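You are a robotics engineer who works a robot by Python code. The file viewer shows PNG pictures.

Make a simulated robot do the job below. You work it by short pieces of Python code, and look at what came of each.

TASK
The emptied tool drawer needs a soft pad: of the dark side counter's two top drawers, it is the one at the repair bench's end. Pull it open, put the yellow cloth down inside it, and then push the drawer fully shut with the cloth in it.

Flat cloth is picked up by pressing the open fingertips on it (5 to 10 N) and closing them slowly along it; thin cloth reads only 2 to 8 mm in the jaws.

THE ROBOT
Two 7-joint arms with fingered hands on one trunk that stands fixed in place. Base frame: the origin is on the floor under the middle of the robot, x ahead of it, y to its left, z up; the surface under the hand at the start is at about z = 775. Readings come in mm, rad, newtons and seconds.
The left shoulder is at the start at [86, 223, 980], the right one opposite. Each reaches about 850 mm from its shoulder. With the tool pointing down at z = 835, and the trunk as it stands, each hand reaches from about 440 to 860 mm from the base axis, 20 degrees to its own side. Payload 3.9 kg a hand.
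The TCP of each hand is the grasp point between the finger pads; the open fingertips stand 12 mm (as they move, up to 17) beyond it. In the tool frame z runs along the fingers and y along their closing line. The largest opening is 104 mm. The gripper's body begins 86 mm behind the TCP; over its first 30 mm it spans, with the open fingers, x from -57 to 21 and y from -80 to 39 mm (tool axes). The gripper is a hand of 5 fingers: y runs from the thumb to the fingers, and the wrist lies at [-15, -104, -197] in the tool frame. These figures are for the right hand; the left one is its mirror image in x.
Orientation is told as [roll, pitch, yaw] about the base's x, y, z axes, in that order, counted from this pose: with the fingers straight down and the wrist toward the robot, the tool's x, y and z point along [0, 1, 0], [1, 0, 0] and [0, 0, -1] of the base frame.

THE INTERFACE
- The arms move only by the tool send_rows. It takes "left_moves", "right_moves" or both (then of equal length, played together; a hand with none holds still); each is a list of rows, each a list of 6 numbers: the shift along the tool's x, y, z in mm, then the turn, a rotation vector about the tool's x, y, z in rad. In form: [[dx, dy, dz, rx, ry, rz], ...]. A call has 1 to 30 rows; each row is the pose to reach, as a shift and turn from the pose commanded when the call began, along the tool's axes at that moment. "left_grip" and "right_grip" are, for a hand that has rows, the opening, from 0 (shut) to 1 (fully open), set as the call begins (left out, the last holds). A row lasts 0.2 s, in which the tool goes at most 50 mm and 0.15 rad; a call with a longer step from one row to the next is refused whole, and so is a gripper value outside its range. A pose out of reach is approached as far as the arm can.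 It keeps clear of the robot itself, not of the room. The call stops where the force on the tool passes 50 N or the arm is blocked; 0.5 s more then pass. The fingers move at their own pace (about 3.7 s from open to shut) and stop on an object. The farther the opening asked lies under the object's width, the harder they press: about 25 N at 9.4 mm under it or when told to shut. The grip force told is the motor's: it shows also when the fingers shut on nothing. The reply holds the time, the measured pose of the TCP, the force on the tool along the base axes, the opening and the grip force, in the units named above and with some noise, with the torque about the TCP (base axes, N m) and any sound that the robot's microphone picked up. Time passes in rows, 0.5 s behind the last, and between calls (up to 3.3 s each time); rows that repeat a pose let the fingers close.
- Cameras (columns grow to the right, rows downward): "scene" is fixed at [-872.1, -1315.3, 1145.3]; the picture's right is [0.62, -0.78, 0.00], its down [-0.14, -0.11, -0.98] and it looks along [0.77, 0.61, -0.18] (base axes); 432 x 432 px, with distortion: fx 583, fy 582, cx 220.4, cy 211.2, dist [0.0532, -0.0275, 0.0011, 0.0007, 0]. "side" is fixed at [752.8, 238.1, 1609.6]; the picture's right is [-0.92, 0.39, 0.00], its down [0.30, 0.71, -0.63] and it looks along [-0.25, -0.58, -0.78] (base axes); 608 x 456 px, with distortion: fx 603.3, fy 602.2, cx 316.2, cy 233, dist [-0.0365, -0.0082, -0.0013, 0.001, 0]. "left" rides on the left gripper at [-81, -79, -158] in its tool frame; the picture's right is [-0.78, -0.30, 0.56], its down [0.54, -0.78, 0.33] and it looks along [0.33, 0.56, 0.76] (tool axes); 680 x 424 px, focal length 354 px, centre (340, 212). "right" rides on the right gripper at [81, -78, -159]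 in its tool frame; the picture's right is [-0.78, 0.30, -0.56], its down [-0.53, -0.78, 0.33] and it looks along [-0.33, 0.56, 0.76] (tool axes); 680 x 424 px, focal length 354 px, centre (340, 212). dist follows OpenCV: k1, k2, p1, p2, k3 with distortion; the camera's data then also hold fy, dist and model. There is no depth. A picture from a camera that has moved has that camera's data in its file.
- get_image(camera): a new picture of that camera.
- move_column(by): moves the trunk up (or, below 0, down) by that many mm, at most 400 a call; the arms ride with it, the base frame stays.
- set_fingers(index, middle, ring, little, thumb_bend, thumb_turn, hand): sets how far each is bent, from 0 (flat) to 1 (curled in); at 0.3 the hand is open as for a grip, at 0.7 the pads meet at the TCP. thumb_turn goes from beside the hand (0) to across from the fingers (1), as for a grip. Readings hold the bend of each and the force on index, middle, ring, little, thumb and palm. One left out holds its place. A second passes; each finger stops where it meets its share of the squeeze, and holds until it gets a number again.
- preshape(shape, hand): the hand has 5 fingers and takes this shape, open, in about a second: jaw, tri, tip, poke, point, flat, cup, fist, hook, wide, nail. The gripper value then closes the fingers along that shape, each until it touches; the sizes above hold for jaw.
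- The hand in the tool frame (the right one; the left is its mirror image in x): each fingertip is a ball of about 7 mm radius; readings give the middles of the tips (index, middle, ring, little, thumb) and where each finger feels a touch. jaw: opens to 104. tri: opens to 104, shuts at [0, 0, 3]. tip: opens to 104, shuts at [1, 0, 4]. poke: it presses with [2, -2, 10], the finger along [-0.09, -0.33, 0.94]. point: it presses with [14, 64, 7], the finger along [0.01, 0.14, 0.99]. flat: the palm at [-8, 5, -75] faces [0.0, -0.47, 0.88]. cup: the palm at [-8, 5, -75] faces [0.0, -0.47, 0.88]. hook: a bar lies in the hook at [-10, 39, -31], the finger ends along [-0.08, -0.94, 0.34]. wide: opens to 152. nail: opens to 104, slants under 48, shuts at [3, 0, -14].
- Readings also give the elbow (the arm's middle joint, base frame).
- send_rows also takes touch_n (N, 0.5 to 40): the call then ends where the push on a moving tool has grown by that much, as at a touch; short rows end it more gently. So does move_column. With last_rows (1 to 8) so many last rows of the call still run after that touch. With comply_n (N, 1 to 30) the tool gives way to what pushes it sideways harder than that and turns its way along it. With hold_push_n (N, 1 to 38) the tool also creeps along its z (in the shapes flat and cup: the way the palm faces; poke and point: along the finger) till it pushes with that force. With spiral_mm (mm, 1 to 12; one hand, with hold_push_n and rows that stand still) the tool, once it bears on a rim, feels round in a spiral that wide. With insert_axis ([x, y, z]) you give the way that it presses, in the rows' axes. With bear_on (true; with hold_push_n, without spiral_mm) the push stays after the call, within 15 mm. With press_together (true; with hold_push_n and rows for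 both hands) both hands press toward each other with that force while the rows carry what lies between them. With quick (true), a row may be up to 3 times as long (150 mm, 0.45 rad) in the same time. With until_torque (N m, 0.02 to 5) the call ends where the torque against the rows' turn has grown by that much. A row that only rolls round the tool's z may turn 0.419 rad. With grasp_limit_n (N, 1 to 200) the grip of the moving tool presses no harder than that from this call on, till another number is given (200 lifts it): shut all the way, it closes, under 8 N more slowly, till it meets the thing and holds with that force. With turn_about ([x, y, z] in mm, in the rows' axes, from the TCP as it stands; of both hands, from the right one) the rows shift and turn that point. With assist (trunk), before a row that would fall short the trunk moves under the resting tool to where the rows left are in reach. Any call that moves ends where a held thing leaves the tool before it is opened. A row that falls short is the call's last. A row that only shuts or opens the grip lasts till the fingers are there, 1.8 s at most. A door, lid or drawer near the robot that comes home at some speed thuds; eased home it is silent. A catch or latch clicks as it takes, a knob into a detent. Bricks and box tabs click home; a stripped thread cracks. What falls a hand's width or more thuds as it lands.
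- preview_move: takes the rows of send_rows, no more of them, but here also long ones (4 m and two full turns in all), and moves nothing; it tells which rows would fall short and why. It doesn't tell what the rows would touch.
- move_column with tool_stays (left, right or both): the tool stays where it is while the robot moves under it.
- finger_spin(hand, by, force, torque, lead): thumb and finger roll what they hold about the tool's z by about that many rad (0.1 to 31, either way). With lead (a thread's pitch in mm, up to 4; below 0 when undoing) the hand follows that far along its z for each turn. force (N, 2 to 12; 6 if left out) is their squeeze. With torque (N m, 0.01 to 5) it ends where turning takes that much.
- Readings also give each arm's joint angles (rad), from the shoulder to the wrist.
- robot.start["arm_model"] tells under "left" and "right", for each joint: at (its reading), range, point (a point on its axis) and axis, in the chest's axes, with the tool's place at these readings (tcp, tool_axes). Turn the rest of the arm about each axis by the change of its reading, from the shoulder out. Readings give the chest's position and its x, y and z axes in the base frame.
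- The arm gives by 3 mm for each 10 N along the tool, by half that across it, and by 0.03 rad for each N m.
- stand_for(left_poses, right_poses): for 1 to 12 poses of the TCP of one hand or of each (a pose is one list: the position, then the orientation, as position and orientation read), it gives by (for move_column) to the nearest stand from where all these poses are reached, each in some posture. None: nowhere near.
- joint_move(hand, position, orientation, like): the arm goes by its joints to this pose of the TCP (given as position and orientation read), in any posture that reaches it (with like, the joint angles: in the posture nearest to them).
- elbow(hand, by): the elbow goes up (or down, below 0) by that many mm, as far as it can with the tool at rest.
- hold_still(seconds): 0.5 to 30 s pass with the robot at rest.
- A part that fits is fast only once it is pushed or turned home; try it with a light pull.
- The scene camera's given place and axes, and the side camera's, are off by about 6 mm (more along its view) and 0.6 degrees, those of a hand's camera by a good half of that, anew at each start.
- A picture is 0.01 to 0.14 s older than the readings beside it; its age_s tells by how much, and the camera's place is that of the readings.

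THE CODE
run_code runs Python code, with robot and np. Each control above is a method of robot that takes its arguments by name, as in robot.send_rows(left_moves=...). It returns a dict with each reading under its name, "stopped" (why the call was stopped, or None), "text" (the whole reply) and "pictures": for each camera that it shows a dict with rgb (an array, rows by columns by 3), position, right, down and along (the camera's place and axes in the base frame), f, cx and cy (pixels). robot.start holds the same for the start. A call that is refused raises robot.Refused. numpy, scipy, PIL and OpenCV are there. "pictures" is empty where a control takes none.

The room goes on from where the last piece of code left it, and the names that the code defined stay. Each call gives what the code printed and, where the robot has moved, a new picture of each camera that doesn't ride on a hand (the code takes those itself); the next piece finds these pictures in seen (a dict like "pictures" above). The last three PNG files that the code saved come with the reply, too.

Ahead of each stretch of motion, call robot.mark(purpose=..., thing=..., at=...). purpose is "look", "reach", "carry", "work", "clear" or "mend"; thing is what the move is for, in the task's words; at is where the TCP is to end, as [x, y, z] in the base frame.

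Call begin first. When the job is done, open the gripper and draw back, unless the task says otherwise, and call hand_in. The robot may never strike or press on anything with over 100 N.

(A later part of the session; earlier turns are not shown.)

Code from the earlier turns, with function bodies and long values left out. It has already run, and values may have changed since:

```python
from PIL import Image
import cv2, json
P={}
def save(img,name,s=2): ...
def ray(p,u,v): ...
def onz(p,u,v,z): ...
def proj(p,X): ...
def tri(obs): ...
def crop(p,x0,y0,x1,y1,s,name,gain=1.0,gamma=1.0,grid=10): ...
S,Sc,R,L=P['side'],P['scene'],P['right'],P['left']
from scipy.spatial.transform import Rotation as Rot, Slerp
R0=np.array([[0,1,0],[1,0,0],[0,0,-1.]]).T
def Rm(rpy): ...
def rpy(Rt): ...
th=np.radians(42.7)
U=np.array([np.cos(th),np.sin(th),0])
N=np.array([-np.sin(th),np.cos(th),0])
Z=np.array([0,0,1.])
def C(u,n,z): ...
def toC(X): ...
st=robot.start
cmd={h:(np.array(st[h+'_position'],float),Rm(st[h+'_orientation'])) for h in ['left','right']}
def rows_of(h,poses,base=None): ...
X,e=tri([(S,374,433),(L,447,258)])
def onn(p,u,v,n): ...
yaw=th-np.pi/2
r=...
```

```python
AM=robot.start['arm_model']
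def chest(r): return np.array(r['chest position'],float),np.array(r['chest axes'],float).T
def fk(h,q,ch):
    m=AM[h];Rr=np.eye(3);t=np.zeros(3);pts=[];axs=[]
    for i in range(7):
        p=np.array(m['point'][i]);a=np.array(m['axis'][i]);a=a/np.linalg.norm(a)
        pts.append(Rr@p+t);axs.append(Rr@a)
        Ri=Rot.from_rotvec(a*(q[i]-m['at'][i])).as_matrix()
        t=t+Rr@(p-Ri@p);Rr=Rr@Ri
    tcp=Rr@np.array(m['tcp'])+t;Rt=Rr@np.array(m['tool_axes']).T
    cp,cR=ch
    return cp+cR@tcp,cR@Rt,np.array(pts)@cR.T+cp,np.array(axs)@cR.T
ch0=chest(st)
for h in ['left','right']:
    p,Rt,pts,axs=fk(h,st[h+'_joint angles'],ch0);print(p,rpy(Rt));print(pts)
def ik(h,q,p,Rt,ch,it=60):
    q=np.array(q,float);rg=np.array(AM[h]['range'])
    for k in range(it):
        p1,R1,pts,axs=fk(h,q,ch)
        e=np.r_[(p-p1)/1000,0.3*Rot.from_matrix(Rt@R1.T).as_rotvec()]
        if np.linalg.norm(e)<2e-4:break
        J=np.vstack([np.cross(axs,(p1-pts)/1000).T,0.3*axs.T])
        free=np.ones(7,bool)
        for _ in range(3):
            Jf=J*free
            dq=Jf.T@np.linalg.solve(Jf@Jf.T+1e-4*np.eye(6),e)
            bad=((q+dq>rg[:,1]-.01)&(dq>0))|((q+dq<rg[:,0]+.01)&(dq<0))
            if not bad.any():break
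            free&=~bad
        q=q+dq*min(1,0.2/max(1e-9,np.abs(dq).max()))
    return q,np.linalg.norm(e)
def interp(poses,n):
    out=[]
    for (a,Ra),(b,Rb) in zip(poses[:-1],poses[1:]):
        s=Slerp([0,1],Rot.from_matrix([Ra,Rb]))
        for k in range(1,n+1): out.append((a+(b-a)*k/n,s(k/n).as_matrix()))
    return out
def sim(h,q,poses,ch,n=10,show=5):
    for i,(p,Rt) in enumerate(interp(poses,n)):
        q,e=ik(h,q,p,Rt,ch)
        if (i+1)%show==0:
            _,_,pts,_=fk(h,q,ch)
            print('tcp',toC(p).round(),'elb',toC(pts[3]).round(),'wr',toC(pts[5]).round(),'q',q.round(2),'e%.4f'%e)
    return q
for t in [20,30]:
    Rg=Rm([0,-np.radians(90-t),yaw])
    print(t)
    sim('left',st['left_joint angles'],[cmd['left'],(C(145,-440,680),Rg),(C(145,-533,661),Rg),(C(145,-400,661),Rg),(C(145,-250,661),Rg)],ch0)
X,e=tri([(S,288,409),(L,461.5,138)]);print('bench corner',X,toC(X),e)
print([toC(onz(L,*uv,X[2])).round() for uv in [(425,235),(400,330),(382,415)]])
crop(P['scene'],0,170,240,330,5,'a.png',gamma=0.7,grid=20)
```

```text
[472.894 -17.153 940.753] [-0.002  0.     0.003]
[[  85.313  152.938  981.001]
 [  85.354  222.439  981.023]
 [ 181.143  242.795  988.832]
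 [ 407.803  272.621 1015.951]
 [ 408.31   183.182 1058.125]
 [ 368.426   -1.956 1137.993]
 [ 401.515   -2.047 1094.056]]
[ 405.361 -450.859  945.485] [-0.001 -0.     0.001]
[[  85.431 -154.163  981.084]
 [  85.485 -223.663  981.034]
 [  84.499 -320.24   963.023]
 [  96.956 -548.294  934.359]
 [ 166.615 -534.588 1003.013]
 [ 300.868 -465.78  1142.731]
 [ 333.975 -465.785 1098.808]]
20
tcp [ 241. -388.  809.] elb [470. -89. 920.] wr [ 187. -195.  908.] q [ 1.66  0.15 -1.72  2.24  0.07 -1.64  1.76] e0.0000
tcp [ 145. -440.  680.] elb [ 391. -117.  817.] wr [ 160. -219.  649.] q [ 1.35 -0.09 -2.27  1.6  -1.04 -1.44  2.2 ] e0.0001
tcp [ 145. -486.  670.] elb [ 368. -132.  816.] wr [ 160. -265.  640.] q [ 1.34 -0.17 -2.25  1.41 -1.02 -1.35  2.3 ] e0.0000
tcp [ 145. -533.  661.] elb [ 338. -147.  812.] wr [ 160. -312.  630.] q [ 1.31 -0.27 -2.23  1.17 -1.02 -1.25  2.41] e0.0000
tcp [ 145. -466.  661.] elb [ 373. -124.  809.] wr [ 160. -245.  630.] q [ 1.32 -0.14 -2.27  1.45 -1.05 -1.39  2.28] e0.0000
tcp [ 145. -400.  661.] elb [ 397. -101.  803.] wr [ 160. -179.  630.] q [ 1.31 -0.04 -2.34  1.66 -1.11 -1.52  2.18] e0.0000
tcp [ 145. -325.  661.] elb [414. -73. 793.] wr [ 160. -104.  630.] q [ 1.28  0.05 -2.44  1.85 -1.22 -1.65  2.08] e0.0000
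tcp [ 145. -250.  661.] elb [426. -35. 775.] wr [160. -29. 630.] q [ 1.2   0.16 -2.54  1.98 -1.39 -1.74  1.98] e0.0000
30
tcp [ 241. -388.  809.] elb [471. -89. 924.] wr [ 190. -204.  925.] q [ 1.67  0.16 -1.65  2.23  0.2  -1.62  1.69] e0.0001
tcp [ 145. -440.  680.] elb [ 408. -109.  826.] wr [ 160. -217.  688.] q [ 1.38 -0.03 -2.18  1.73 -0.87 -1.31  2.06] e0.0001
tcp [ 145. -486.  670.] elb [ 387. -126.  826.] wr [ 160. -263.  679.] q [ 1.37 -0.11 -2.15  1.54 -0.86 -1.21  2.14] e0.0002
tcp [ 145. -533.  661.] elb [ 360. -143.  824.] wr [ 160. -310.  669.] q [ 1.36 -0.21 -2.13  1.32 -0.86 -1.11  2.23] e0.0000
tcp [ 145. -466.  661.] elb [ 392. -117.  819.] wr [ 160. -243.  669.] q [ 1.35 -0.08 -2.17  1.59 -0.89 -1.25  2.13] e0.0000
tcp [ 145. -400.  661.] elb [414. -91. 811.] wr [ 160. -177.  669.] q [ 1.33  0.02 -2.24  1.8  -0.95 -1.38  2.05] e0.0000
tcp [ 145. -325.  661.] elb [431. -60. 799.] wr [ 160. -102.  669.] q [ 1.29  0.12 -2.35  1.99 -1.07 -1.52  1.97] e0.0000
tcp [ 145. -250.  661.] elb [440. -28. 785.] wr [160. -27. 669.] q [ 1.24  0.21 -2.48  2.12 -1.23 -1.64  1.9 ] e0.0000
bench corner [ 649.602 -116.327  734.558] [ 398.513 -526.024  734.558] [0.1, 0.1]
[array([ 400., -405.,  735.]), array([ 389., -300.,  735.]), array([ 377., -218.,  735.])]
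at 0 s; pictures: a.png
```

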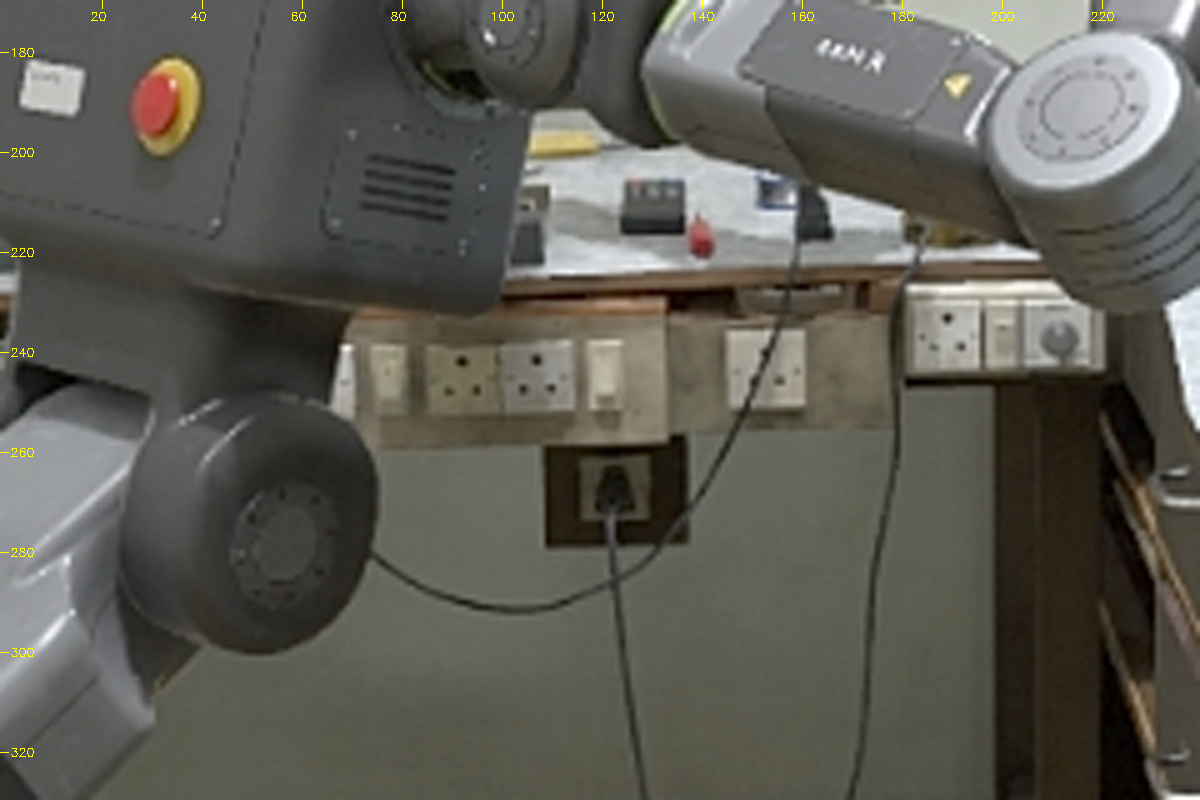

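```python
for t in [40,50]:
    Rg=Rm([0,-np.radians(90-t),yaw])
    print(t)
    sim('left',st['left_joint angles'],[cmd['left'],(C(145,-460,700),Rg),(C(145,-533,661),Rg),(C(145,-400,661),Rg),(C(145,-250,661),Rg)],ch0,show=10)
def manifold(h,q,p,Rt,ch,step=0.12,n=10):
    q,e=ik(h,q,p,Rt,ch,200);out=[]
    for sg in (-1,1):
        qq=q.copy();prev=None;l=[]
        for k in range(n):
            p1,R1,pts,axs=fk(h,qq,ch)
            J=np.vstack([np.cross(axs,(p1-pts)/1000).T,0.3*axs.T])
            v=np.linalg.svd(J)[2][-1]
            if prev is None: v=v*np.sign(v[2])*sg
            elif v@prev<0: v=-v
            prev=v
            qq,e=ik(h,qq+step*v,p,Rt,ch)
            l.append(qq.copy())
        out=l[::-1]+[q] if sg<0 else out+l
    rg=np.array(AM[h]['range'])
    for qq in out:
        if ((qq>rg[:,0])&(qq<rg[:,1])).all(): print(toC(fk(h,qq,ch)[2][3]).round(),qq.round(2))
Rg=Rm([0,-np.radians(50),yaw])
print('manifold grasp');manifold('left',[1.36,-0.21,-2.13,1.32,-0.86,-1.11,2.23],C(145,-533,661),Rg,ch0,0.2,5)
print('manifold open');manifold('left',[1.24,0.21,-2.48,2.12,-1.23,-1.64,1.9],C(145,-260,661),Rg,ch0,0.2,5)
# right hand
for yd in [43,20,0,-20,-47]:
    Rp=Rm([0,0,np.radians(-41.5)]);Rd=Rm([0,0,np.radians(yd)])
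    poses=[(C(232,-790,850),Rp),(C(232,-790,790),Rp),(C(232,-760,1000),Rp),(C(240,-420,1000),Rd),(C(240,-420,800),Rd),(C(150,-420,700),Rd),(C(90,-420,610),Rd)]
    r=robot.preview_move(right_moves=rows_of('right',poses));print(yd,r['text'][:400])
    sim('right',st['right_joint angles'],[cmd['right']]+poses,ch0,show=10)
```

```text
661.] elb [426. -80. 813.] wr [ 160. -182.  708.] q [ 1.34  0.07 -2.12  1.9  -0.75 -1.26  1.88] e0.0000
tcp [ 145. -250.  661.] elb [452.  -9. 786.] wr [160. -32. 708.] q [ 1.23  0.28 -2.37  2.24 -1.04 -1.52  1.77] e0.0000
50
tcp [ 145. -460.  700.] elb [ 421. -114.  852.] wr [ 160. -253.  784.] q [ 1.45 -0.01 -1.91  1.84 -0.31 -1.11  1.68] e0.0000
tcp [ 145. -533.  661.] elb [ 379. -139.  838.] wr [ 160. -326.  745.] q [ 1.4  -0.15 -1.91  1.47 -0.36 -0.9   1.76] e0.0001
tcp [ 145. -400.  661.] elb [431. -80. 820.] wr [ 160. -193.  745.] q [ 1.35  0.09 -2.01  1.96 -0.48 -1.2   1.71] e0.0000
tcp [ 145. -250.  661.] elb [457.  -5. 791.] wr [160. -43. 745.] q [ 1.24  0.31 -2.26  2.34 -0.79 -1.46  1.64] e0.0000
manifold grasp
[ 340. -191.  918.] [ 1.68 -0.37 -2.38  1.42 -0.4  -1.17  2.39]
[ 355. -178.  895.] [ 1.6  -0.3  -2.28  1.42 -0.47 -1.12  2.28]
[ 366. -163.  870.] [ 1.52 -0.24 -2.18  1.42 -0.54 -1.07  2.17]
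[ 372. -148.  845.] [ 1.43 -0.19 -2.08  1.42 -0.61 -1.01  2.07]
[ 374. -131.  820.] [ 1.34 -0.15 -1.97  1.42 -0.67 -0.95  1.97]
[ 370. -115.  795.] [ 1.25 -0.11 -1.86  1.42 -0.72 -0.88  1.86]
[363. -99. 772.] [ 1.15 -0.09 -1.75  1.42 -0.77 -0.81  1.76]
[351. -83. 750.] [ 1.06 -0.08 -1.63  1.42 -0.8  -0.74  1.65]
[335. -69. 731.] [ 0.96 -0.08 -1.52  1.42 -0.83 -0.66  1.55]
manifold open
[429. -96. 837.] [ 1.44  0.03 -2.56  2.23 -0.87 -1.77  1.98]
[441. -66. 818.] [ 1.37  0.12 -2.49  2.23 -0.93 -1.67  1.9 ]
[449. -35. 800.] [ 1.29  0.21 -2.41  2.23 -0.99 -1.57  1.82]
[451.  -3. 782.] [ 1.21  0.3  -2.32  2.23 -1.03 -1.46  1.76]
[449.  29. 766.] [ 1.12  0.37 -2.22  2.23 -1.07 -1.36  1.7 ]
[442.  60. 750.] [ 1.02  0.43 -2.12  2.23 -1.11 -1.25  1.64]
[432.  89. 737.] [ 0.91  0.48 -2.01  2.23 -1.13 -1.15  1.59]
[418. 116. 725.] [ 0.8   0.52 -1.89  2.23 -1.15 -1.05  1.53]
43 every row is in reach
right fingertips at the last pose, as now bent (base frame): [[390.0, -204.0, 607.0], [402.0, -216.0, 606.0], [414.0, -228.0, 610.0], [422.0, -241.0, 629.0], [308.0, -288.0, 608.0]]
tcp [ 232. -790.  850.] elb [ -37. -519. 1112.] wr [ 206. -688. 1047.] q [-0.74  2.51  0.65  1.12 -1.51  0.98 -1.96] e0.0001
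tcp [ 232. -790.  790.] elb [ -29. -526. 1089.] wr [ 206. -688.  987.] q [-0.83  2.51  0.61  1.15 -1.58  0.88 -1.86] e0.0000
tcp [ 232. -760. 1000.] elb [ -46. -494. 1160.] wr [ 206. -658. 1197.] q [-0.56  2.55  0.8   1.03 -1.45  1.28 -2.14] e0.0000
tcp [ 240. -420. 1000.] elb [-158. -495. 1151.] wr [ 136. -436. 1197.] q [-0.36  2.23  1.16  1.99 -1.1   1.06 -2.86] e0.0000
tcp [ 240. -420.  800.] elb [-137. -527. 1092.] wr [ 136. -436.  997.] q [-0.66  2.19  0.88  2.24 -1.75  0.66 -2.52] e0.0000
tcp [ 150. -420.  700.] elb [-219. -521. 1017.] wr [  46. -436.  897.] q [-0.84  1.88  0.69  2.4  -2.21  0.6  -2.5 ] e0.0000
tcp [  90. -420.  610.] elb [-256. -505.  976.] wr [ -14. -436.  807.] q [-1.13  1.74  0.62  2.33 -2.64  0.44 -2.42] e0.0000
20 right hand would fall short: row 7 (row 7: joint 1, 4, 5 at its end (1 is at the shoulder); short by 36.0 mm and 0.0 rad; another posture of the arm reaches the last pose; with assist the robot looks for a place from which the rows are in reach)
right fingertips at the last pose, as now bent (base frame): [[404.0, -223.0, 607.0], [411.0, -238.0, 606.0], [417.0, -254.0, 610.0], [420.0, -269.0, 629.
tcp [ 232. -790.  850.] elb [ -37. -519. 1112.] wr [ 206. -688. 1047.] q [-0.74  2.51  0.65  1.12 -1.51  0.98 -1.96] e0.0001
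tcp [ 232. -790.  790.] elb [ -29. -526. 1089.] wr [ 206. -688.  987.] q [-0.83  2.51  0.61  1.15 -1.58  0.88 -1.86] e0.0000
tcp [ 232. -760. 1000.] elb [ -46. -494. 1160.] wr [ 206. -658. 1197.] q [-0.56  2.55  0.8   1.03 -1.45  1.28 -2.14] e0.0000
tcp [ 240. -420. 1000.] elb [-154. -474. 1181.] wr [ 138. -394. 1197.] q [-0.24  2.31  1.07  2.07 -1.29  1.11 -2.32] e0.0000
tcp [ 240. -420.  800.] elb [-109. -518. 1121.] wr [ 138. -394.  997.] q [-0.6   2.31  0.83  2.34 -2.05  0.85 -1.81] e0.0000
tcp [ 150. -420.  700.] elb [-182. -532. 1036.] wr [  51. -398.  896.] q [-0.82  2.01  0.62  2.49 -2.58  0.86 -1.74] e0.0042
tcp [  90. -420.  610.] elb [-247. -510.  977.] wr [  -7. -410.  822.] q [-1.14  1.77  0.64  2.43 -2.85  0.74 -1.87] e0.0196
0 right hand would fall short: row 6, 7 (row 6: joint 4 at its end (1 is at the shoulder); short by 45.0 mm and 0.0 rad; another posture of the arm reaches the last pose; with assist the robot looks for a place from which the rows are in reach)
right fingertips at the last pose, as now bent (base frame): [[410.0, -242.0, 607.0], [411.0, -259.0, 606.0], [411.0, -276.0, 610.0], [408.0, -291.0, 629.0],
tcp [ 232. -790.  850.] elb [ -37. -519. 1112.] wr [ 206. -688. 1047.] q [-0.74  2.51  0.65  1.12 -1.51  0.98 -1.96] e0.0001
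tcp [ 232. -790.  790.] elb [ -29. -526. 1089.] wr [ 206. -688.  987.] q [-0.83  2.51  0.61  1.15 -1.58  0.88 -1.86] e0.0000
tcp [ 232. -760. 1000.] elb [ -46. -494. 1160.] wr [ 206. -658. 1197.] q [-0.56  2.55  0.8   1.03 -1.45  1.28 -2.14] e0.0000
tcp [ 240. -420. 1000.] elb [-135. -452. 1210.] wr [ 153. -360. 1197.] q [-0.18  2.43  1.03  2.09 -1.35  1.22 -1.9 ] e0.0000
tcp [ 240. -420.  800.] elb [ -65. -499. 1156.] wr [ 153. -360.  997.] q [-0.54  2.49  0.79  2.36 -2.06  1.02 -1.33] e0.0000
tcp [ 150. -420.  700.] elb [-109. -538. 1069.] wr [  74. -371.  895.] q [-0.81  2.26  0.58  2.5  -2.6   1.09 -1.2 ] e0.0140
tcp [  90. -420.  610.] elb [-184. -536.  992.] wr [  23. -376.  840.] q [-1.11  1.98  0.64  2.5  -2.81  1.12 -1.38] e0.0370
-20 right hand would fall short: row 6, 7 (row 6: joint 4 at its end (1 is at the shoulder); short by 23.0 mm and 0.0 rad; another posture of the arm reaches the last pose; with assist the robot looks for a place from which the rows are in reach)
right fingertips at the last pose, as now bent (base frame): [[408.0, -262.0, 607.0], [403.0, -279.0, 606.0], [397.0, -294.0, 610.0], [390.0, -308.0, 629.0],
tcp [ 232. -790.  850.] elb [ -37. -519. 1112.] wr [ 206. -688. 1047.] q [-0.74  2.51  0.65  1.12 -1.51  0.98 -1.96] e0.0001
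tcp [ 232. -790.  790.] elb [ -29. -526. 1089.] wr [ 206. -688.  987.] q [-0.83  2.51  0.61  1.15 -1.58  0.88 -1.86] e0.0000
tcp [ 232. -760. 1000.] elb [ -46. -494. 1160.] wr [ 206. -658. 1197.] q [-0.56  2.55  0.8   1.03 -1.45  1.28 -2.14] e0.0000
tcp [ 240. -420. 1000.] elb [-103. -441. 1225.] wr [ 179. -334. 1197.] q [-0.21  2.54  1.07  2.05 -1.36  1.42 -1.54] e0.0000
tcp [ 240. -420.  800.] elb [ -29. -505. 1136.] wr [ 179. -334.  997.] q [-0.68  2.56  0.96  2.32 -1.95  1.34 -1.05] e0.0000
tcp [ 150. -420.  700.] elb [ -62. -541. 1054.] wr [ 101. -341.  895.] q [-0.94  2.38  0.77  2.5  -2.42  1.41 -0.89] e0.0118
tcp [  90. -420.  610.] elb [ -54. -548. 1003.] wr [  42. -333.  812.] q [-1.14  2.39  0.48  2.49 -2.82  1.43 -0.66] e0.0123
-47 right hand would fall short: row 4, 5 (row 4: joint 2, 6 at its end (1 is at the shoulder); short by 22.0 mm and 0.0 rad; another posture of the arm reaches the last pose; with assist the robot looks for a place from which the rows are in reach)
right fingertips at the last pose, as now bent (base frame): [[395.0, -286.0, 607.0], [384.0, -299.0, 606.0], [371.0, -310.0, 610.0], [359.0, -319.0, 629.
tcp [ 232. -790.  850.] elb [ -37. -519. 1112.] wr [ 206. -688. 1047.] q [-0.74  2.51  0.65  1.12 -1.51  0.98 -1.96] e0.0001
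tcp [ 232. -790.  790.] elb [ -29. -526. 1089.] wr [ 206. -688.  987.] q [-0.83  2.51  0.61  1.15 -1.58  0.88 -1.86] e0.0000
tcp [ 232. -760. 1000.] elb [ -46. -494. 1160.] wr [ 206. -658. 1197.] q [-0.56  2.55  0.8   1.03 -1.45  1.28 -2.14] e0.0000
tcp [ 240. -420. 1000.] elb [ -50. -483. 1176.] wr [ 208. -326. 1196.] q [-0.53  2.55  1.42  1.97 -1.44  1.9  -1.09] e0.0156
tcp [ 240. -420.  800.] elb [  -3. -527. 1068.] wr [ 208. -315. 1017.] q [-0.98  2.55  1.36  2.23 -1.81  1.9  -0.75] e0.0305
tcp [ 150. -420.  700.] elb [ -28. -543. 1014.] wr [ 134. -316.  897.] q [-1.14  2.45  1.02  2.44 -2.16  1.75 -0.52] e0.0000
tcp [  90. -420.  610.] elb [  -7. -539. 1008.] wr [  72. -322.  812.] q [-1.14  2.54  0.54  2.44 -2.48  1.52 -0.23] e0.0064
at 0 s; pictures: scene, side
```

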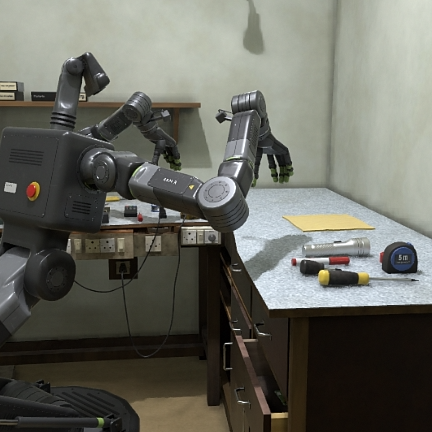

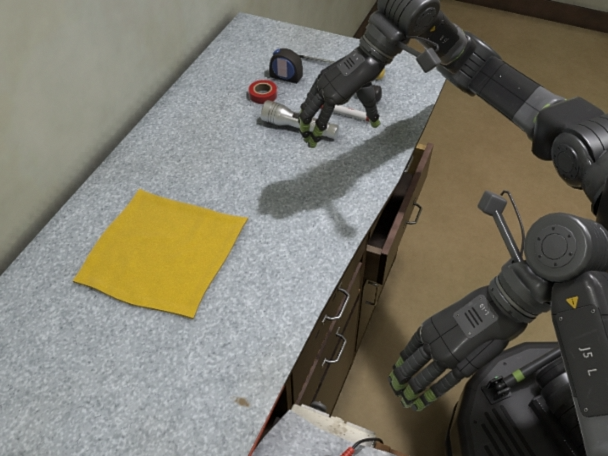

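```python
def P6(p,Rt): return [float(x) for x in np.r_[p,rpy(Rt)]]
Rup=Rm([0,-np.radians(150),0])
for z in [1750,1800,1850,1900,1950,2000]:
    r=robot.stand_for(left_poses=[P6([60,230,z],Rup)]);print(z,r['text'][:200],{k:v for k,v in r.items() if k not in('text','pictures')})
```

```text
1750 by: 100.0 {'stopped': None, 'by': 100.0}
1800 by: 100.0 {'stopped': None, 'by': 100.0}
1850 by: 200.0 {'stopped': None, 'by': 200.0}
1900 by: 200.0 {'stopped': None, 'by': 200.0}
1950 by: 200.0 {'stopped': None, 'by': 200.0}
2000 by: 200.0 {'stopped': None, 'by': 200.0}
at 0 s; pictures: scene, side
```

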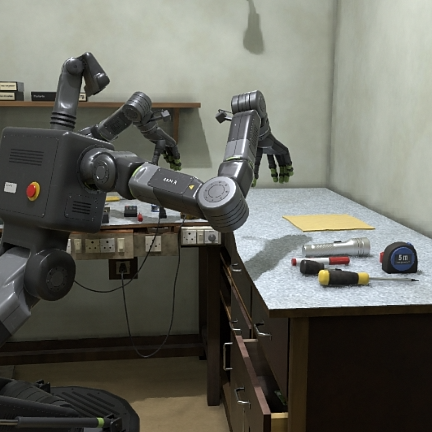

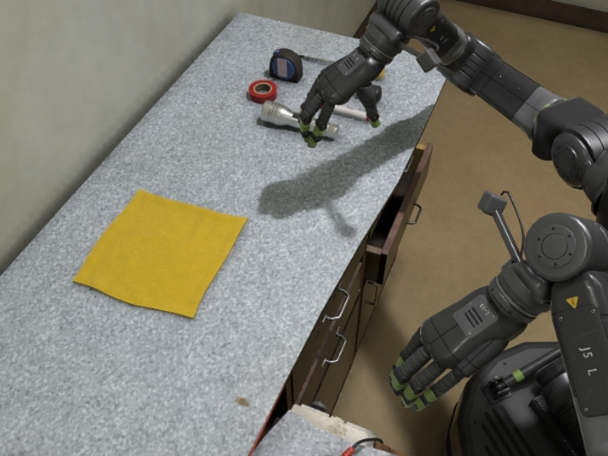

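```python
import time
t0=time.time()
for z in [1750,1900]:
  for t in [30,40]:
    Rg=Rm([0,-np.radians(90-t),yaw])
    print(z,t,[ (n,robot.stand_for(right_poses=[P6([60,-230,z],Rup)],left_poses=[P6(C(145,n,661),Rg)]).get('by')) for n in (-400,-470,-500,-533,-560,-590)])
  Rp=Rm([0,0,np.radians(-41.5)])
  print('cloth',[ (n,robot.stand_for(left_poses=[P6([60,230,z],Rup)],right_poses=[P6(C(232,n,790),Rp)]).get('by')) for n in (-720,-760,-790,-820,-850,-880)])
print('cloth now',[ (n,robot.stand_for(right_poses=[P6(C(232,n,790),Rp)]).get('by')) for n in (-790,-820,-850,-880,-920)])
print('handle now',[ (n,robot.stand_for(left_poses=[P6(C(145,n,661),Rg)]).get('by')) for n in (-560,-590,-620,-650,-680)])
print(time.time()-t0)
```

```text
1750 30 [(-400, 100.0), (-470, 0.0), (-500, 0.0), (-533, 0.0), (-560, 0.0), (-590, 0.0)]
1750 40 [(-400, 100.0), (-470, 0.0), (-500, 0.0), (-533, 0.0), (-560, 0.0), (-590, 0.0)]
cloth [(-720, 0.0), (-760, 0.0), (-790, 0.0), (-820, 0.0), (-850, None), (-880, None)]
1900 30 [(-400, 100.0), (-470, 100.0), (-500, 100.0), (-533, None), (-560, None), (-590, None)]
1900 40 [(-400, 100.0), (-470, 100.0), (-500, 100.0), (-533, 100.0), (-560, None), (-590, None)]
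cloth [(-720, 100.0), (-760, 100.0), (-790, None), (-820, None), (-850, None), (-880, None)]
cloth now [(-790, -100.0), (-820, -100.0), (-850, -100.0), (-880, -100.0), (-920, None)]
handle now [(-560, -100.0), (-590, -100.0), (-620, -100.0), (-650, -100.0), (-680, None)]
6.812196493148804
at 0 s; pictures: scene, side
```

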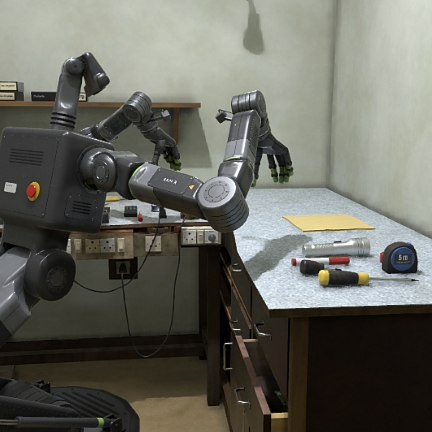

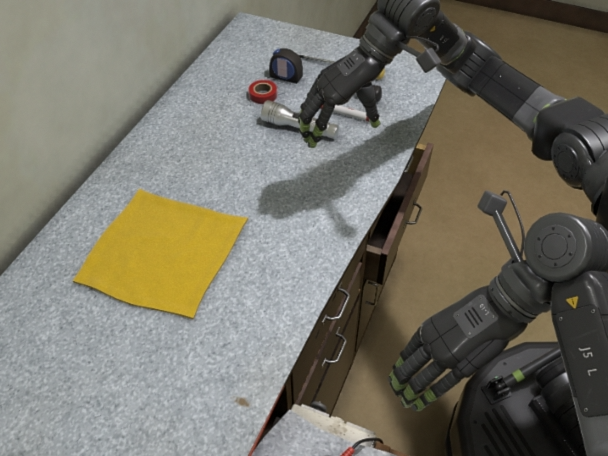

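```python
robot.mark(purpose='reach',thing='handle of the top drawer at the repair bench end',at=[float(x) for x in C(145,-533,661)])
r=robot.move_column(by=80,tool_stays='both')
print(r['text'])
last=r
```

```text
time_s: 1.9
left_position: [474.9, -18.9, 937.5]
left_orientation: [0.002, 0.003, 0.002]
left_contact_force: [-0.4, -0.6, 0.3]
left_ft_torque: [-0.02, -0.03, 0.0]
left_finger_gap: 103.9
left_gripper_force: 0.0
left_shape: jaw
left_bend: [0.3, 0.3, 0.3, 0.3, 0.3, 0.97]
left_finger forces: [0.0, 0.0, 0.1, 0.1, 0.0, 0.0]
left_fingertips: [[-6.0, 57.6, 3.4], [10.9, 59.2, 3.4], [27.2, 59.1, 0.0], [42.8, 57.6, -18.2], [-0.1, -59.2, 2.0]]
left_joint angles: [1.663, 0.272, -1.318, 1.913, 0.946, -1.805, 1.48]
left_elbow: [370.1, 292.3, 1061.6]
right_position: [408.5, -452.7, 941.6]
right_orientation: [0.003, 0.003, 0.001]
right_contact_force: [-0.3, 0.5, -0.1]
right_ft_torque: [0.0, 0.0, -0.03]
right_finger_gap: 103.5
right_gripper_force: 0.2
right_shape: jaw
right_bend: [0.3, 0.3, 0.3, 0.3, 0.3, 0.97]
right_finger forces: [0.1, 0.0, 0.0, 0.1, 0.0, 0.0]
right_fingertips: [[6.8, 58.6, 3.6], [-10.6, 59.1, 4.7], [-28.2, 59.0, 0.0], [-42.7, 56.6, -19.2], [-0.4, -58.3, 2.3]]
right_joint angles: [0.045, 1.244, 0.592, 2.07, -1.862, 1.538, -2.843]
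right_elbow: [54.9, -537.0, 979.2]
trunk travel left (down, up): [-195.0, 196.0]
chest position: [11.1, -1.4, 1078.9]
chest axes: [[0.9902, 0.0003, -0.1396], [0.0, 1.0, 0.002], [0.1396, -0.002, 0.9902]]
at 2 s; pictures: scene, side
```

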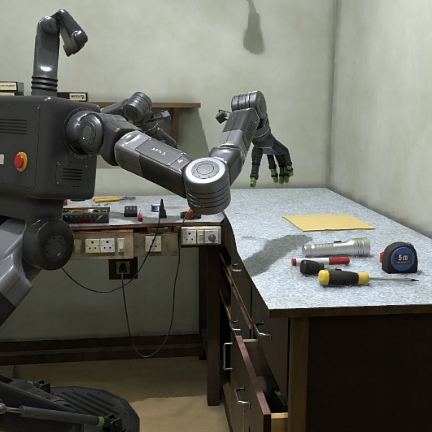

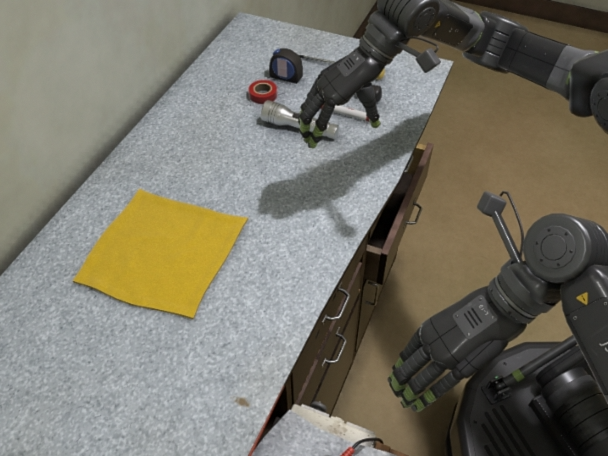

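```python
ch1=chest(last)
def sync(r,hs=('left','right')):
    for h in hs: cmd[h]=(np.array(r[h+'_position'],float),Rm(r[h+'_orientation']))
sync(last)
for t in [30,35,40]:
    Rg=Rm([0,-np.radians(90-t),yaw])
    poses=[(C(145,-470,700),Rg),(C(145,-540,658),Rg),(C(145,-400,661),Rg),(C(145,-250,661),Rg)]
    print(t,robot.preview_move(left_moves=rows_of('left',poses))['text'][:150])
    sim('left',last['left_joint angles'],[cmd['left']]+poses,ch1,show=10)
for uv in [(64,223),(107,222),(130,216),(162,218)]: print(toC(onz(Sc,*uv,738)))
crop(seen['scene'],20,170,240,290,5,'a.png',gamma=0.7,grid=20)
```

```text
30 every row is in reach
left fingertips at the last pose, as now bent (base frame): [[293.0, -112.0, 711.0], [306.0, -101.0, 712.0], [317.0, -88.0, 715.
tcp [ 145. -470.  700.] elb [346. -72. 871.] wr [ 160. -247.  708.] q [ 1.07 -0.07 -2.09  1.3  -1.09 -1.07  2.28] e0.0000
tcp [ 145. -540.  658.] elb [ 261. -107.  860.] wr [ 160. -317.  666.] q [ 0.96 -0.34 -2.15  0.69 -1.22 -0.94  2.63] e0.0000
tcp [ 145. -400.  661.] elb [359. -35. 848.] wr [ 160. -177.  669.] q [ 0.99  0.03 -2.17  1.39 -1.2  -1.19  2.28] e0.0000
tcp [ 145. -250.  661.] elb [400.  46. 839.] wr [160. -27. 669.] q [ 0.92  0.3  -2.34  1.75 -1.38 -1.41  2.14] e0.0000
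35 every row is in reach
left fingertips at the last pose, as now bent (base frame): [[295.0, -115.0, 708.0], [309.0, -104.0, 709.0], [320.0, -91.0, 712.
tcp [ 145. -470.  700.] elb [355. -70. 875.] wr [ 160. -249.  728.] q [ 1.08 -0.05 -2.04  1.36 -0.99 -1.    2.17] e0.0000
tcp [ 145. -540.  658.] elb [ 279. -106.  866.] wr [ 160. -318.  686.] q [ 1.   -0.3  -2.08  0.81 -1.13 -0.85  2.5 ] e0.0000
tcp [ 145. -400.  661.] elb [368. -30. 852.] wr [ 160. -179.  689.] q [ 1.    0.06 -2.13  1.47 -1.11 -1.11  2.19] e0.0000
tcp [ 145. -250.  661.] elb [408.  54. 843.] wr [160. -29. 689.] q [ 0.93  0.33 -2.3   1.82 -1.3  -1.33  2.07] e0.0000
40 every row is in reach
left fingertips at the last pose, as now bent (base frame): [[298.0, -118.0, 705.0], [312.0, -107.0, 705.0], [322.0, -94.0, 709.
tcp [ 145. -470.  700.] elb [361. -68. 880.] wr [ 160. -252.  747.] q [ 1.1  -0.03 -2.    1.42 -0.86 -0.93  2.06] e0.0001
tcp [ 145. -540.  658.] elb [ 291. -105.  871.] wr [ 160. -322.  705.] q [ 1.03 -0.26 -2.02  0.9  -1.02 -0.76  2.35] e0.0000
tcp [ 145. -400.  661.] elb [375. -27. 855.] wr [ 160. -182.  708.] q [ 1.01  0.09 -2.08  1.53 -1.   -1.04  2.08] e0.0000
tcp [ 145. -250.  661.] elb [413.  62. 846.] wr [160. -32. 708.] q [ 0.93  0.36 -2.25  1.89 -1.21 -1.26  1.99] e0.0000
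[488.248  18.618 738.   ]
[ 494.216 -127.477  738.   ]
[ 600.195 -198.895  738.   ]
[ 552.671 -317.442  738.   ]
at 2 s; pictures: scene, side, a.png
```

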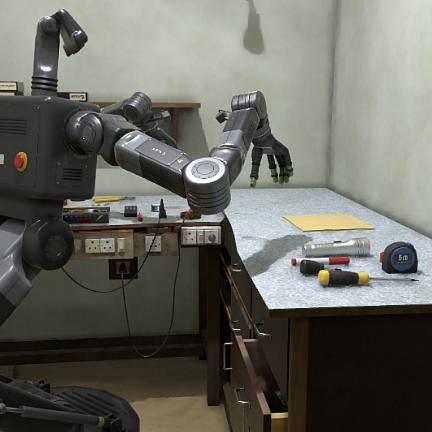

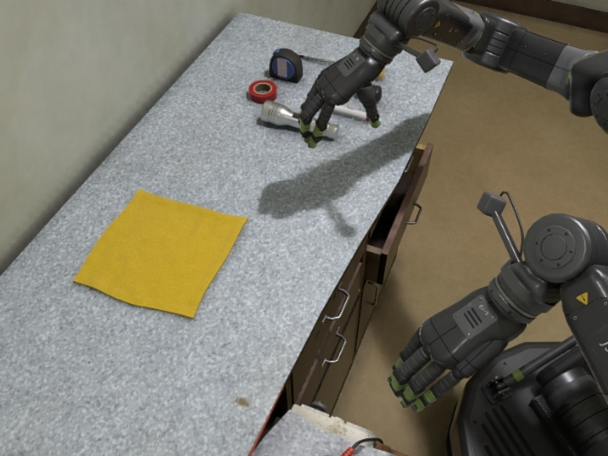

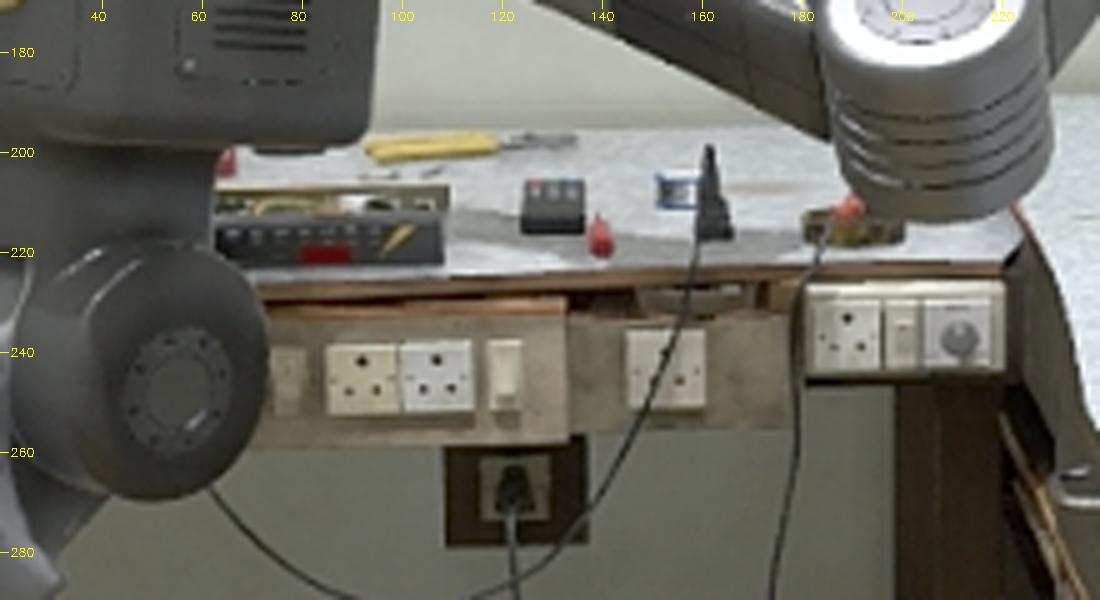

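```python
def ease(s,a=0.25):
    v=1/(1-a)
    return np.where(s<a,v*s*s/(2*a),np.where(s>1-a,1-v*(1-s)**2/(2*a),v*(s-a/2)))
def line(h,p,Rt,n,ctrl=(),a=0.25):
    p0,Ra=cmd[h];s=Slerp([0,1],Rot.from_matrix([Ra,Rt]));out=[]
    for k in range(1,n+1):
        e=float(np.clip(ease(np.array(k/n),a),0,1))
        pts=[p0]+[np.array(c,float) for c in ctrl]+[np.array(p,float)]
        while len(pts)>1: pts=[x+(y-x)*e for x,y in zip(pts[:-1],pts[1:])]
        out.append((pts[0],s(e).as_matrix()))
    return out
def rep(r,h):
    print('t',r['time_s'],'stopped',r['stopped'])
    print(h,'unz',toC(r[h+'_position']).round(1),'rpy',np.degrees(r[h+'_orientation']).round(1),'F unz',toC(r[h+'_contact_force']).round(1),'T',r[h+'_ft_torque'])
    print(' gap',r[h+'_finger_gap'],'gf',r[h+'_gripper_force'],'ff',r[h+'_finger forces'],'bend',r[h+'_bend'])
    print(' tips',r[h+'_fingertips']);print(' elbow',toC(r[h+'_elbow']).round(),'q',r[h+'_joint angles'],'chest',r['chest position'])
    for l in r['text'].split('\n'):
        k=l.split(':')[0]
        if k not in st: print(' *',l)
def go(h,poses,grip=None,**kw):
    global last
    a={h+'_moves':rows_of(h,poses)}
    if grip is not None: a[h+'_grip']=grip
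    r=robot.send_rows(**a,**kw);last=r
    if r['stopped'] or any(k in kw for k in('comply_n','hold_push_n')): sync(r,[h])
    else: cmd[h]=poses[-1]
    rep(r,h);return r
def pic(c): return robot.get_image(camera=c)['pictures'][c]
Rg=Rm([0,-np.radians(55),yaw])
ps=line('left',C(135,-478,695),Rg,14)
print(robot.preview_move(left_moves=rows_of('left',ps))['text'][:100])
r=go('left',ps,grip=0.26)
L1=pic('left');R1=pic('right');S1=pic('side');Sc1=pic('scene')
crop(L1,0,0,680,424,2,'a.png',gamma=0.7,grid=40)
crop(R1,0,100,200,330,5,'b.png',gamma=0.7,grid=10)
crop(Sc1,140,200,280,320,8,'c.png',gamma=0.7,grid=10)
```

```text
every row is in reach
left fingertips at the last pose, as now bent (base frame): [[442.0, -289.0, 7
t 5.8 stopped None
left unz [ 134.  -477.3  697.4] rpy [  0.  -55.  -47.6] F unz [-0.5 -0.8 -0.1] T [0.0, 0.02, -0.01]
 gap 26.1 gf 0.0 ff [0.0, 0.1, 0.0, 0.0, 0.0, 0.1] bend [0.59, 0.6, 0.59, 0.59, 0.6, 1.0]
 tips [[-5.9, 20.9, 4.5], [11.4, 20.0, 3.5], [27.3, 21.5, -0.9], [43.5, 23.9, -12.0], [0.1, -20.0, 2.8]]
 elbow [344. -65. 860.] q [1.016, -0.051, -1.955, 1.339, -1.038, -0.932, 2.121] chest [10.1, -3.3, 1078.1]
 * left joints allow a turn about the tool's z of: [1.92, -1.047]
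at 6 s; pictures: scene, side, a.png, b.png, c.png
```

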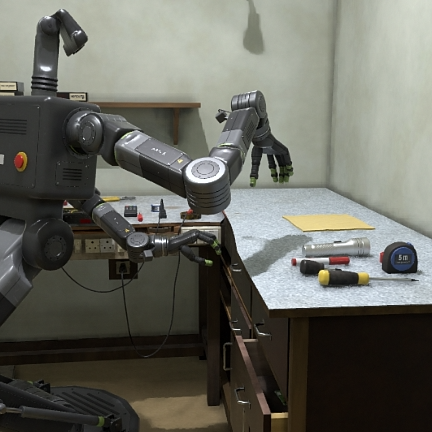

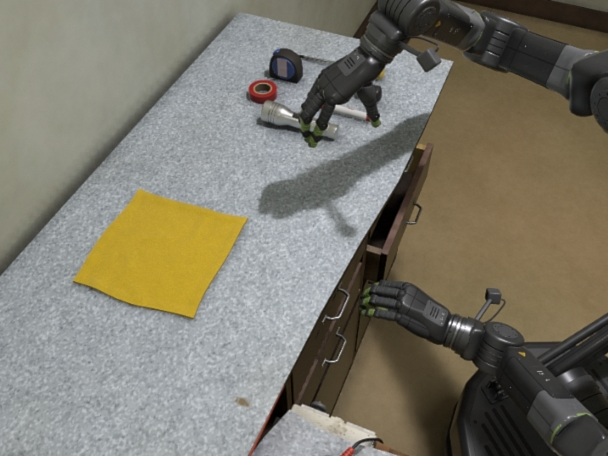

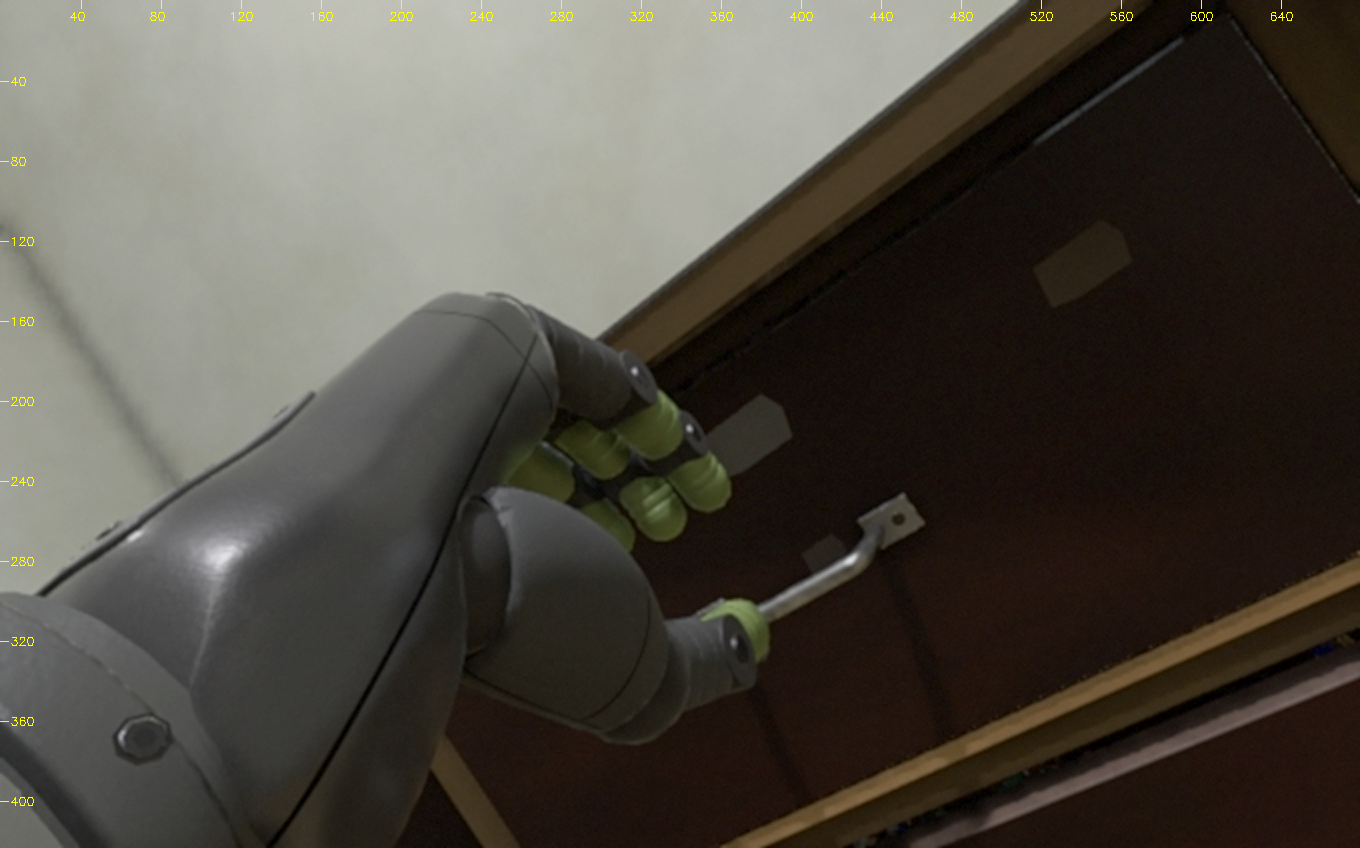

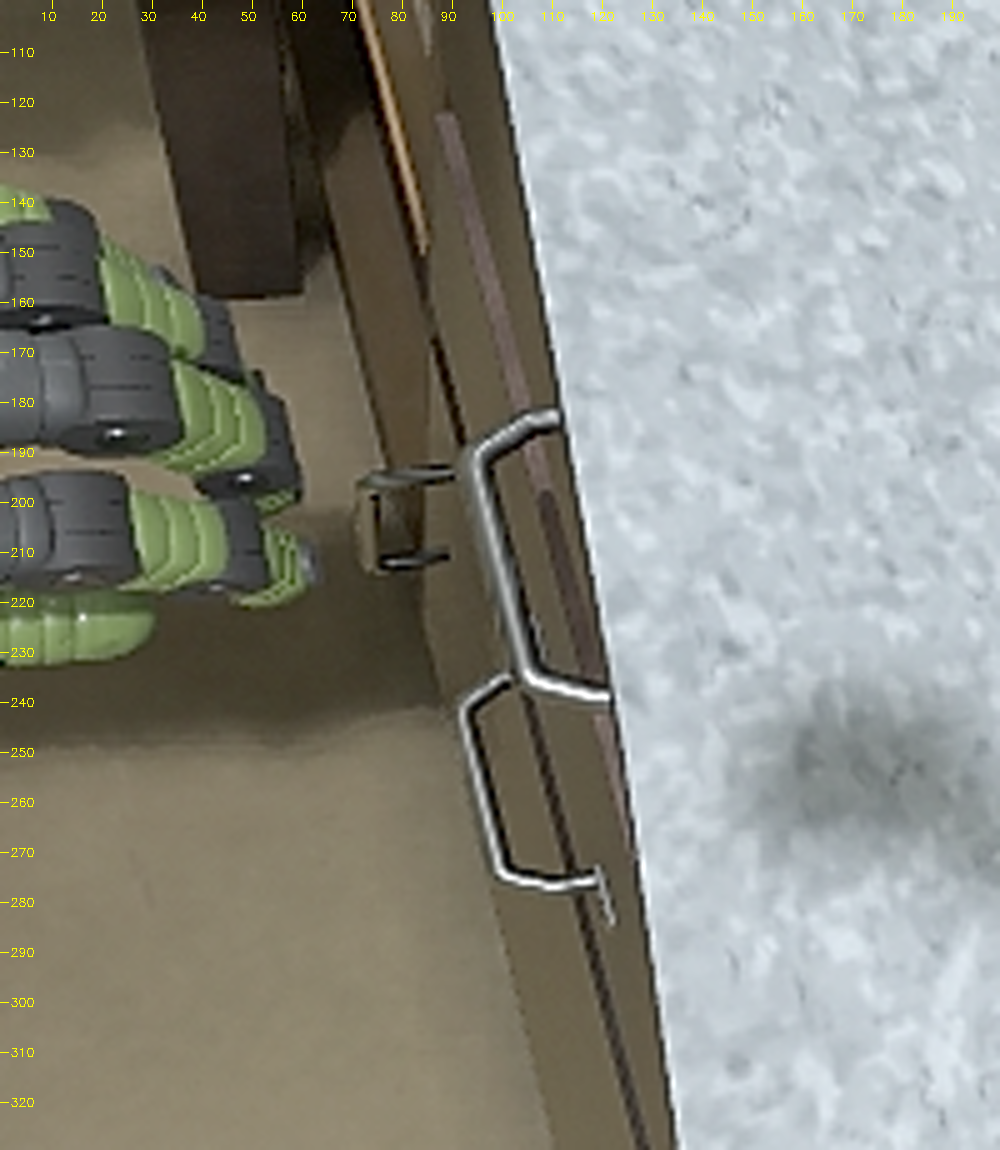

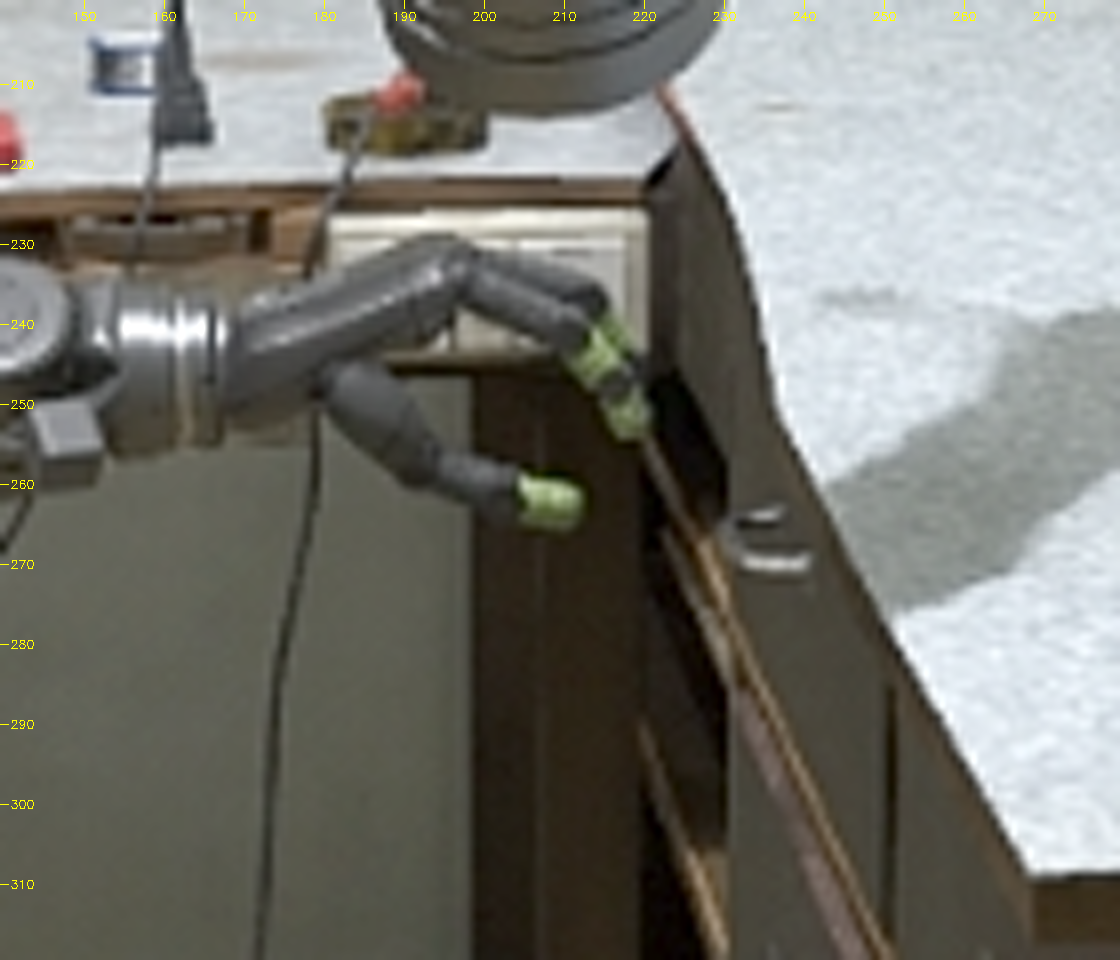

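```python
def tips(r,h):
    return np.array(r[h+'_position'])+np.array(r[h+'_fingertips'])@Rm(r[h+'_orientation']).T
T=tips(last,'left');print([toC(t).round(1) for t in T])
def overlay(p,x0,y0,x1,y1,s,pts,rad=7,gamma=0.7):
    im=np.asarray(p['rgb'])[y0:y1,x0:x1].astype(float)
    im=np.ascontiguousarray(cv2.resize(np.clip(255*(im/255)**gamma,0,255).astype(np.uint8),None,fx=s,fy=s,interpolation=cv2.INTER_CUBIC))
    for X in pts:
        uv=proj(p,X)[0];d=(X-p['position'])@p['along']
        c=(int((uv[0]-x0+.5)*s),int((uv[1]-y0+.5)*s))
        cv2.circle(im,c,int(rad*p['f']/d*s),(255,0,0),1);cv2.circle(im,c,1,(255,0,0),1)
    return im
for nm,p in [('L',L1),('R',R1),('S',S1),('Sc',Sc1)]: print(nm,proj(p,T).round(1).tolist())
a=overlay(Sc1,190,235,250,285,12,T);b=overlay(S1,320,275,392,335,10,T)
Image.fromarray(np.hstack([a,b])).save('a.png')
Image.fromarray(overlay(R1,0,150,140,260,8,T)).save('b.png')
Image.fromarray(overlay(L1,280,200,480,360,6,T)).save('c.png')
X,e=tri([(L1,427,282),(R1,105.5,235)]);print(toC(X),e)
X,e=tri([(L1,427,282),(R1,105.5,235),(Sc1,232,269.5),(S1,348,295)]);print(toC(X),e)
```

```text
[array([ 128. , -492.9,  711.9]), array([ 145.3, -491.6,  711.8]), array([ 161.2, -489. ,  715.5]), array([ 177.4, -481.3,  723.9]), array([ 134.1, -468.1,  679.4])]
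L [[345.0, 241.0], [321.4, 256.8], [295.9, 266.2], [262.4, 272.0], [358.4, 312.1]]
R [[51.5, 211.6], [46.7, 194.1], [39.8, 176.6], [24.9, 156.5], [18.7, 220.7]]
S [[371.8, 289.5], [369.0, 297.3], [367.2, 303.6], [368.2, 309.8], [382.1, 306.8]]
Sc [[218.6, 253.5], [217.8, 252.1], [216.5, 249.6], [213.6, 245.6], [210.1, 263.8]]
[ 113.424 -534.481  657.059] [1.1, 1.1]
[ 116.913 -535.139  659.158] [5.0, 3.0, 6.9, 6.8]
at 6 s; pictures: a.png, b.png, c.png
```

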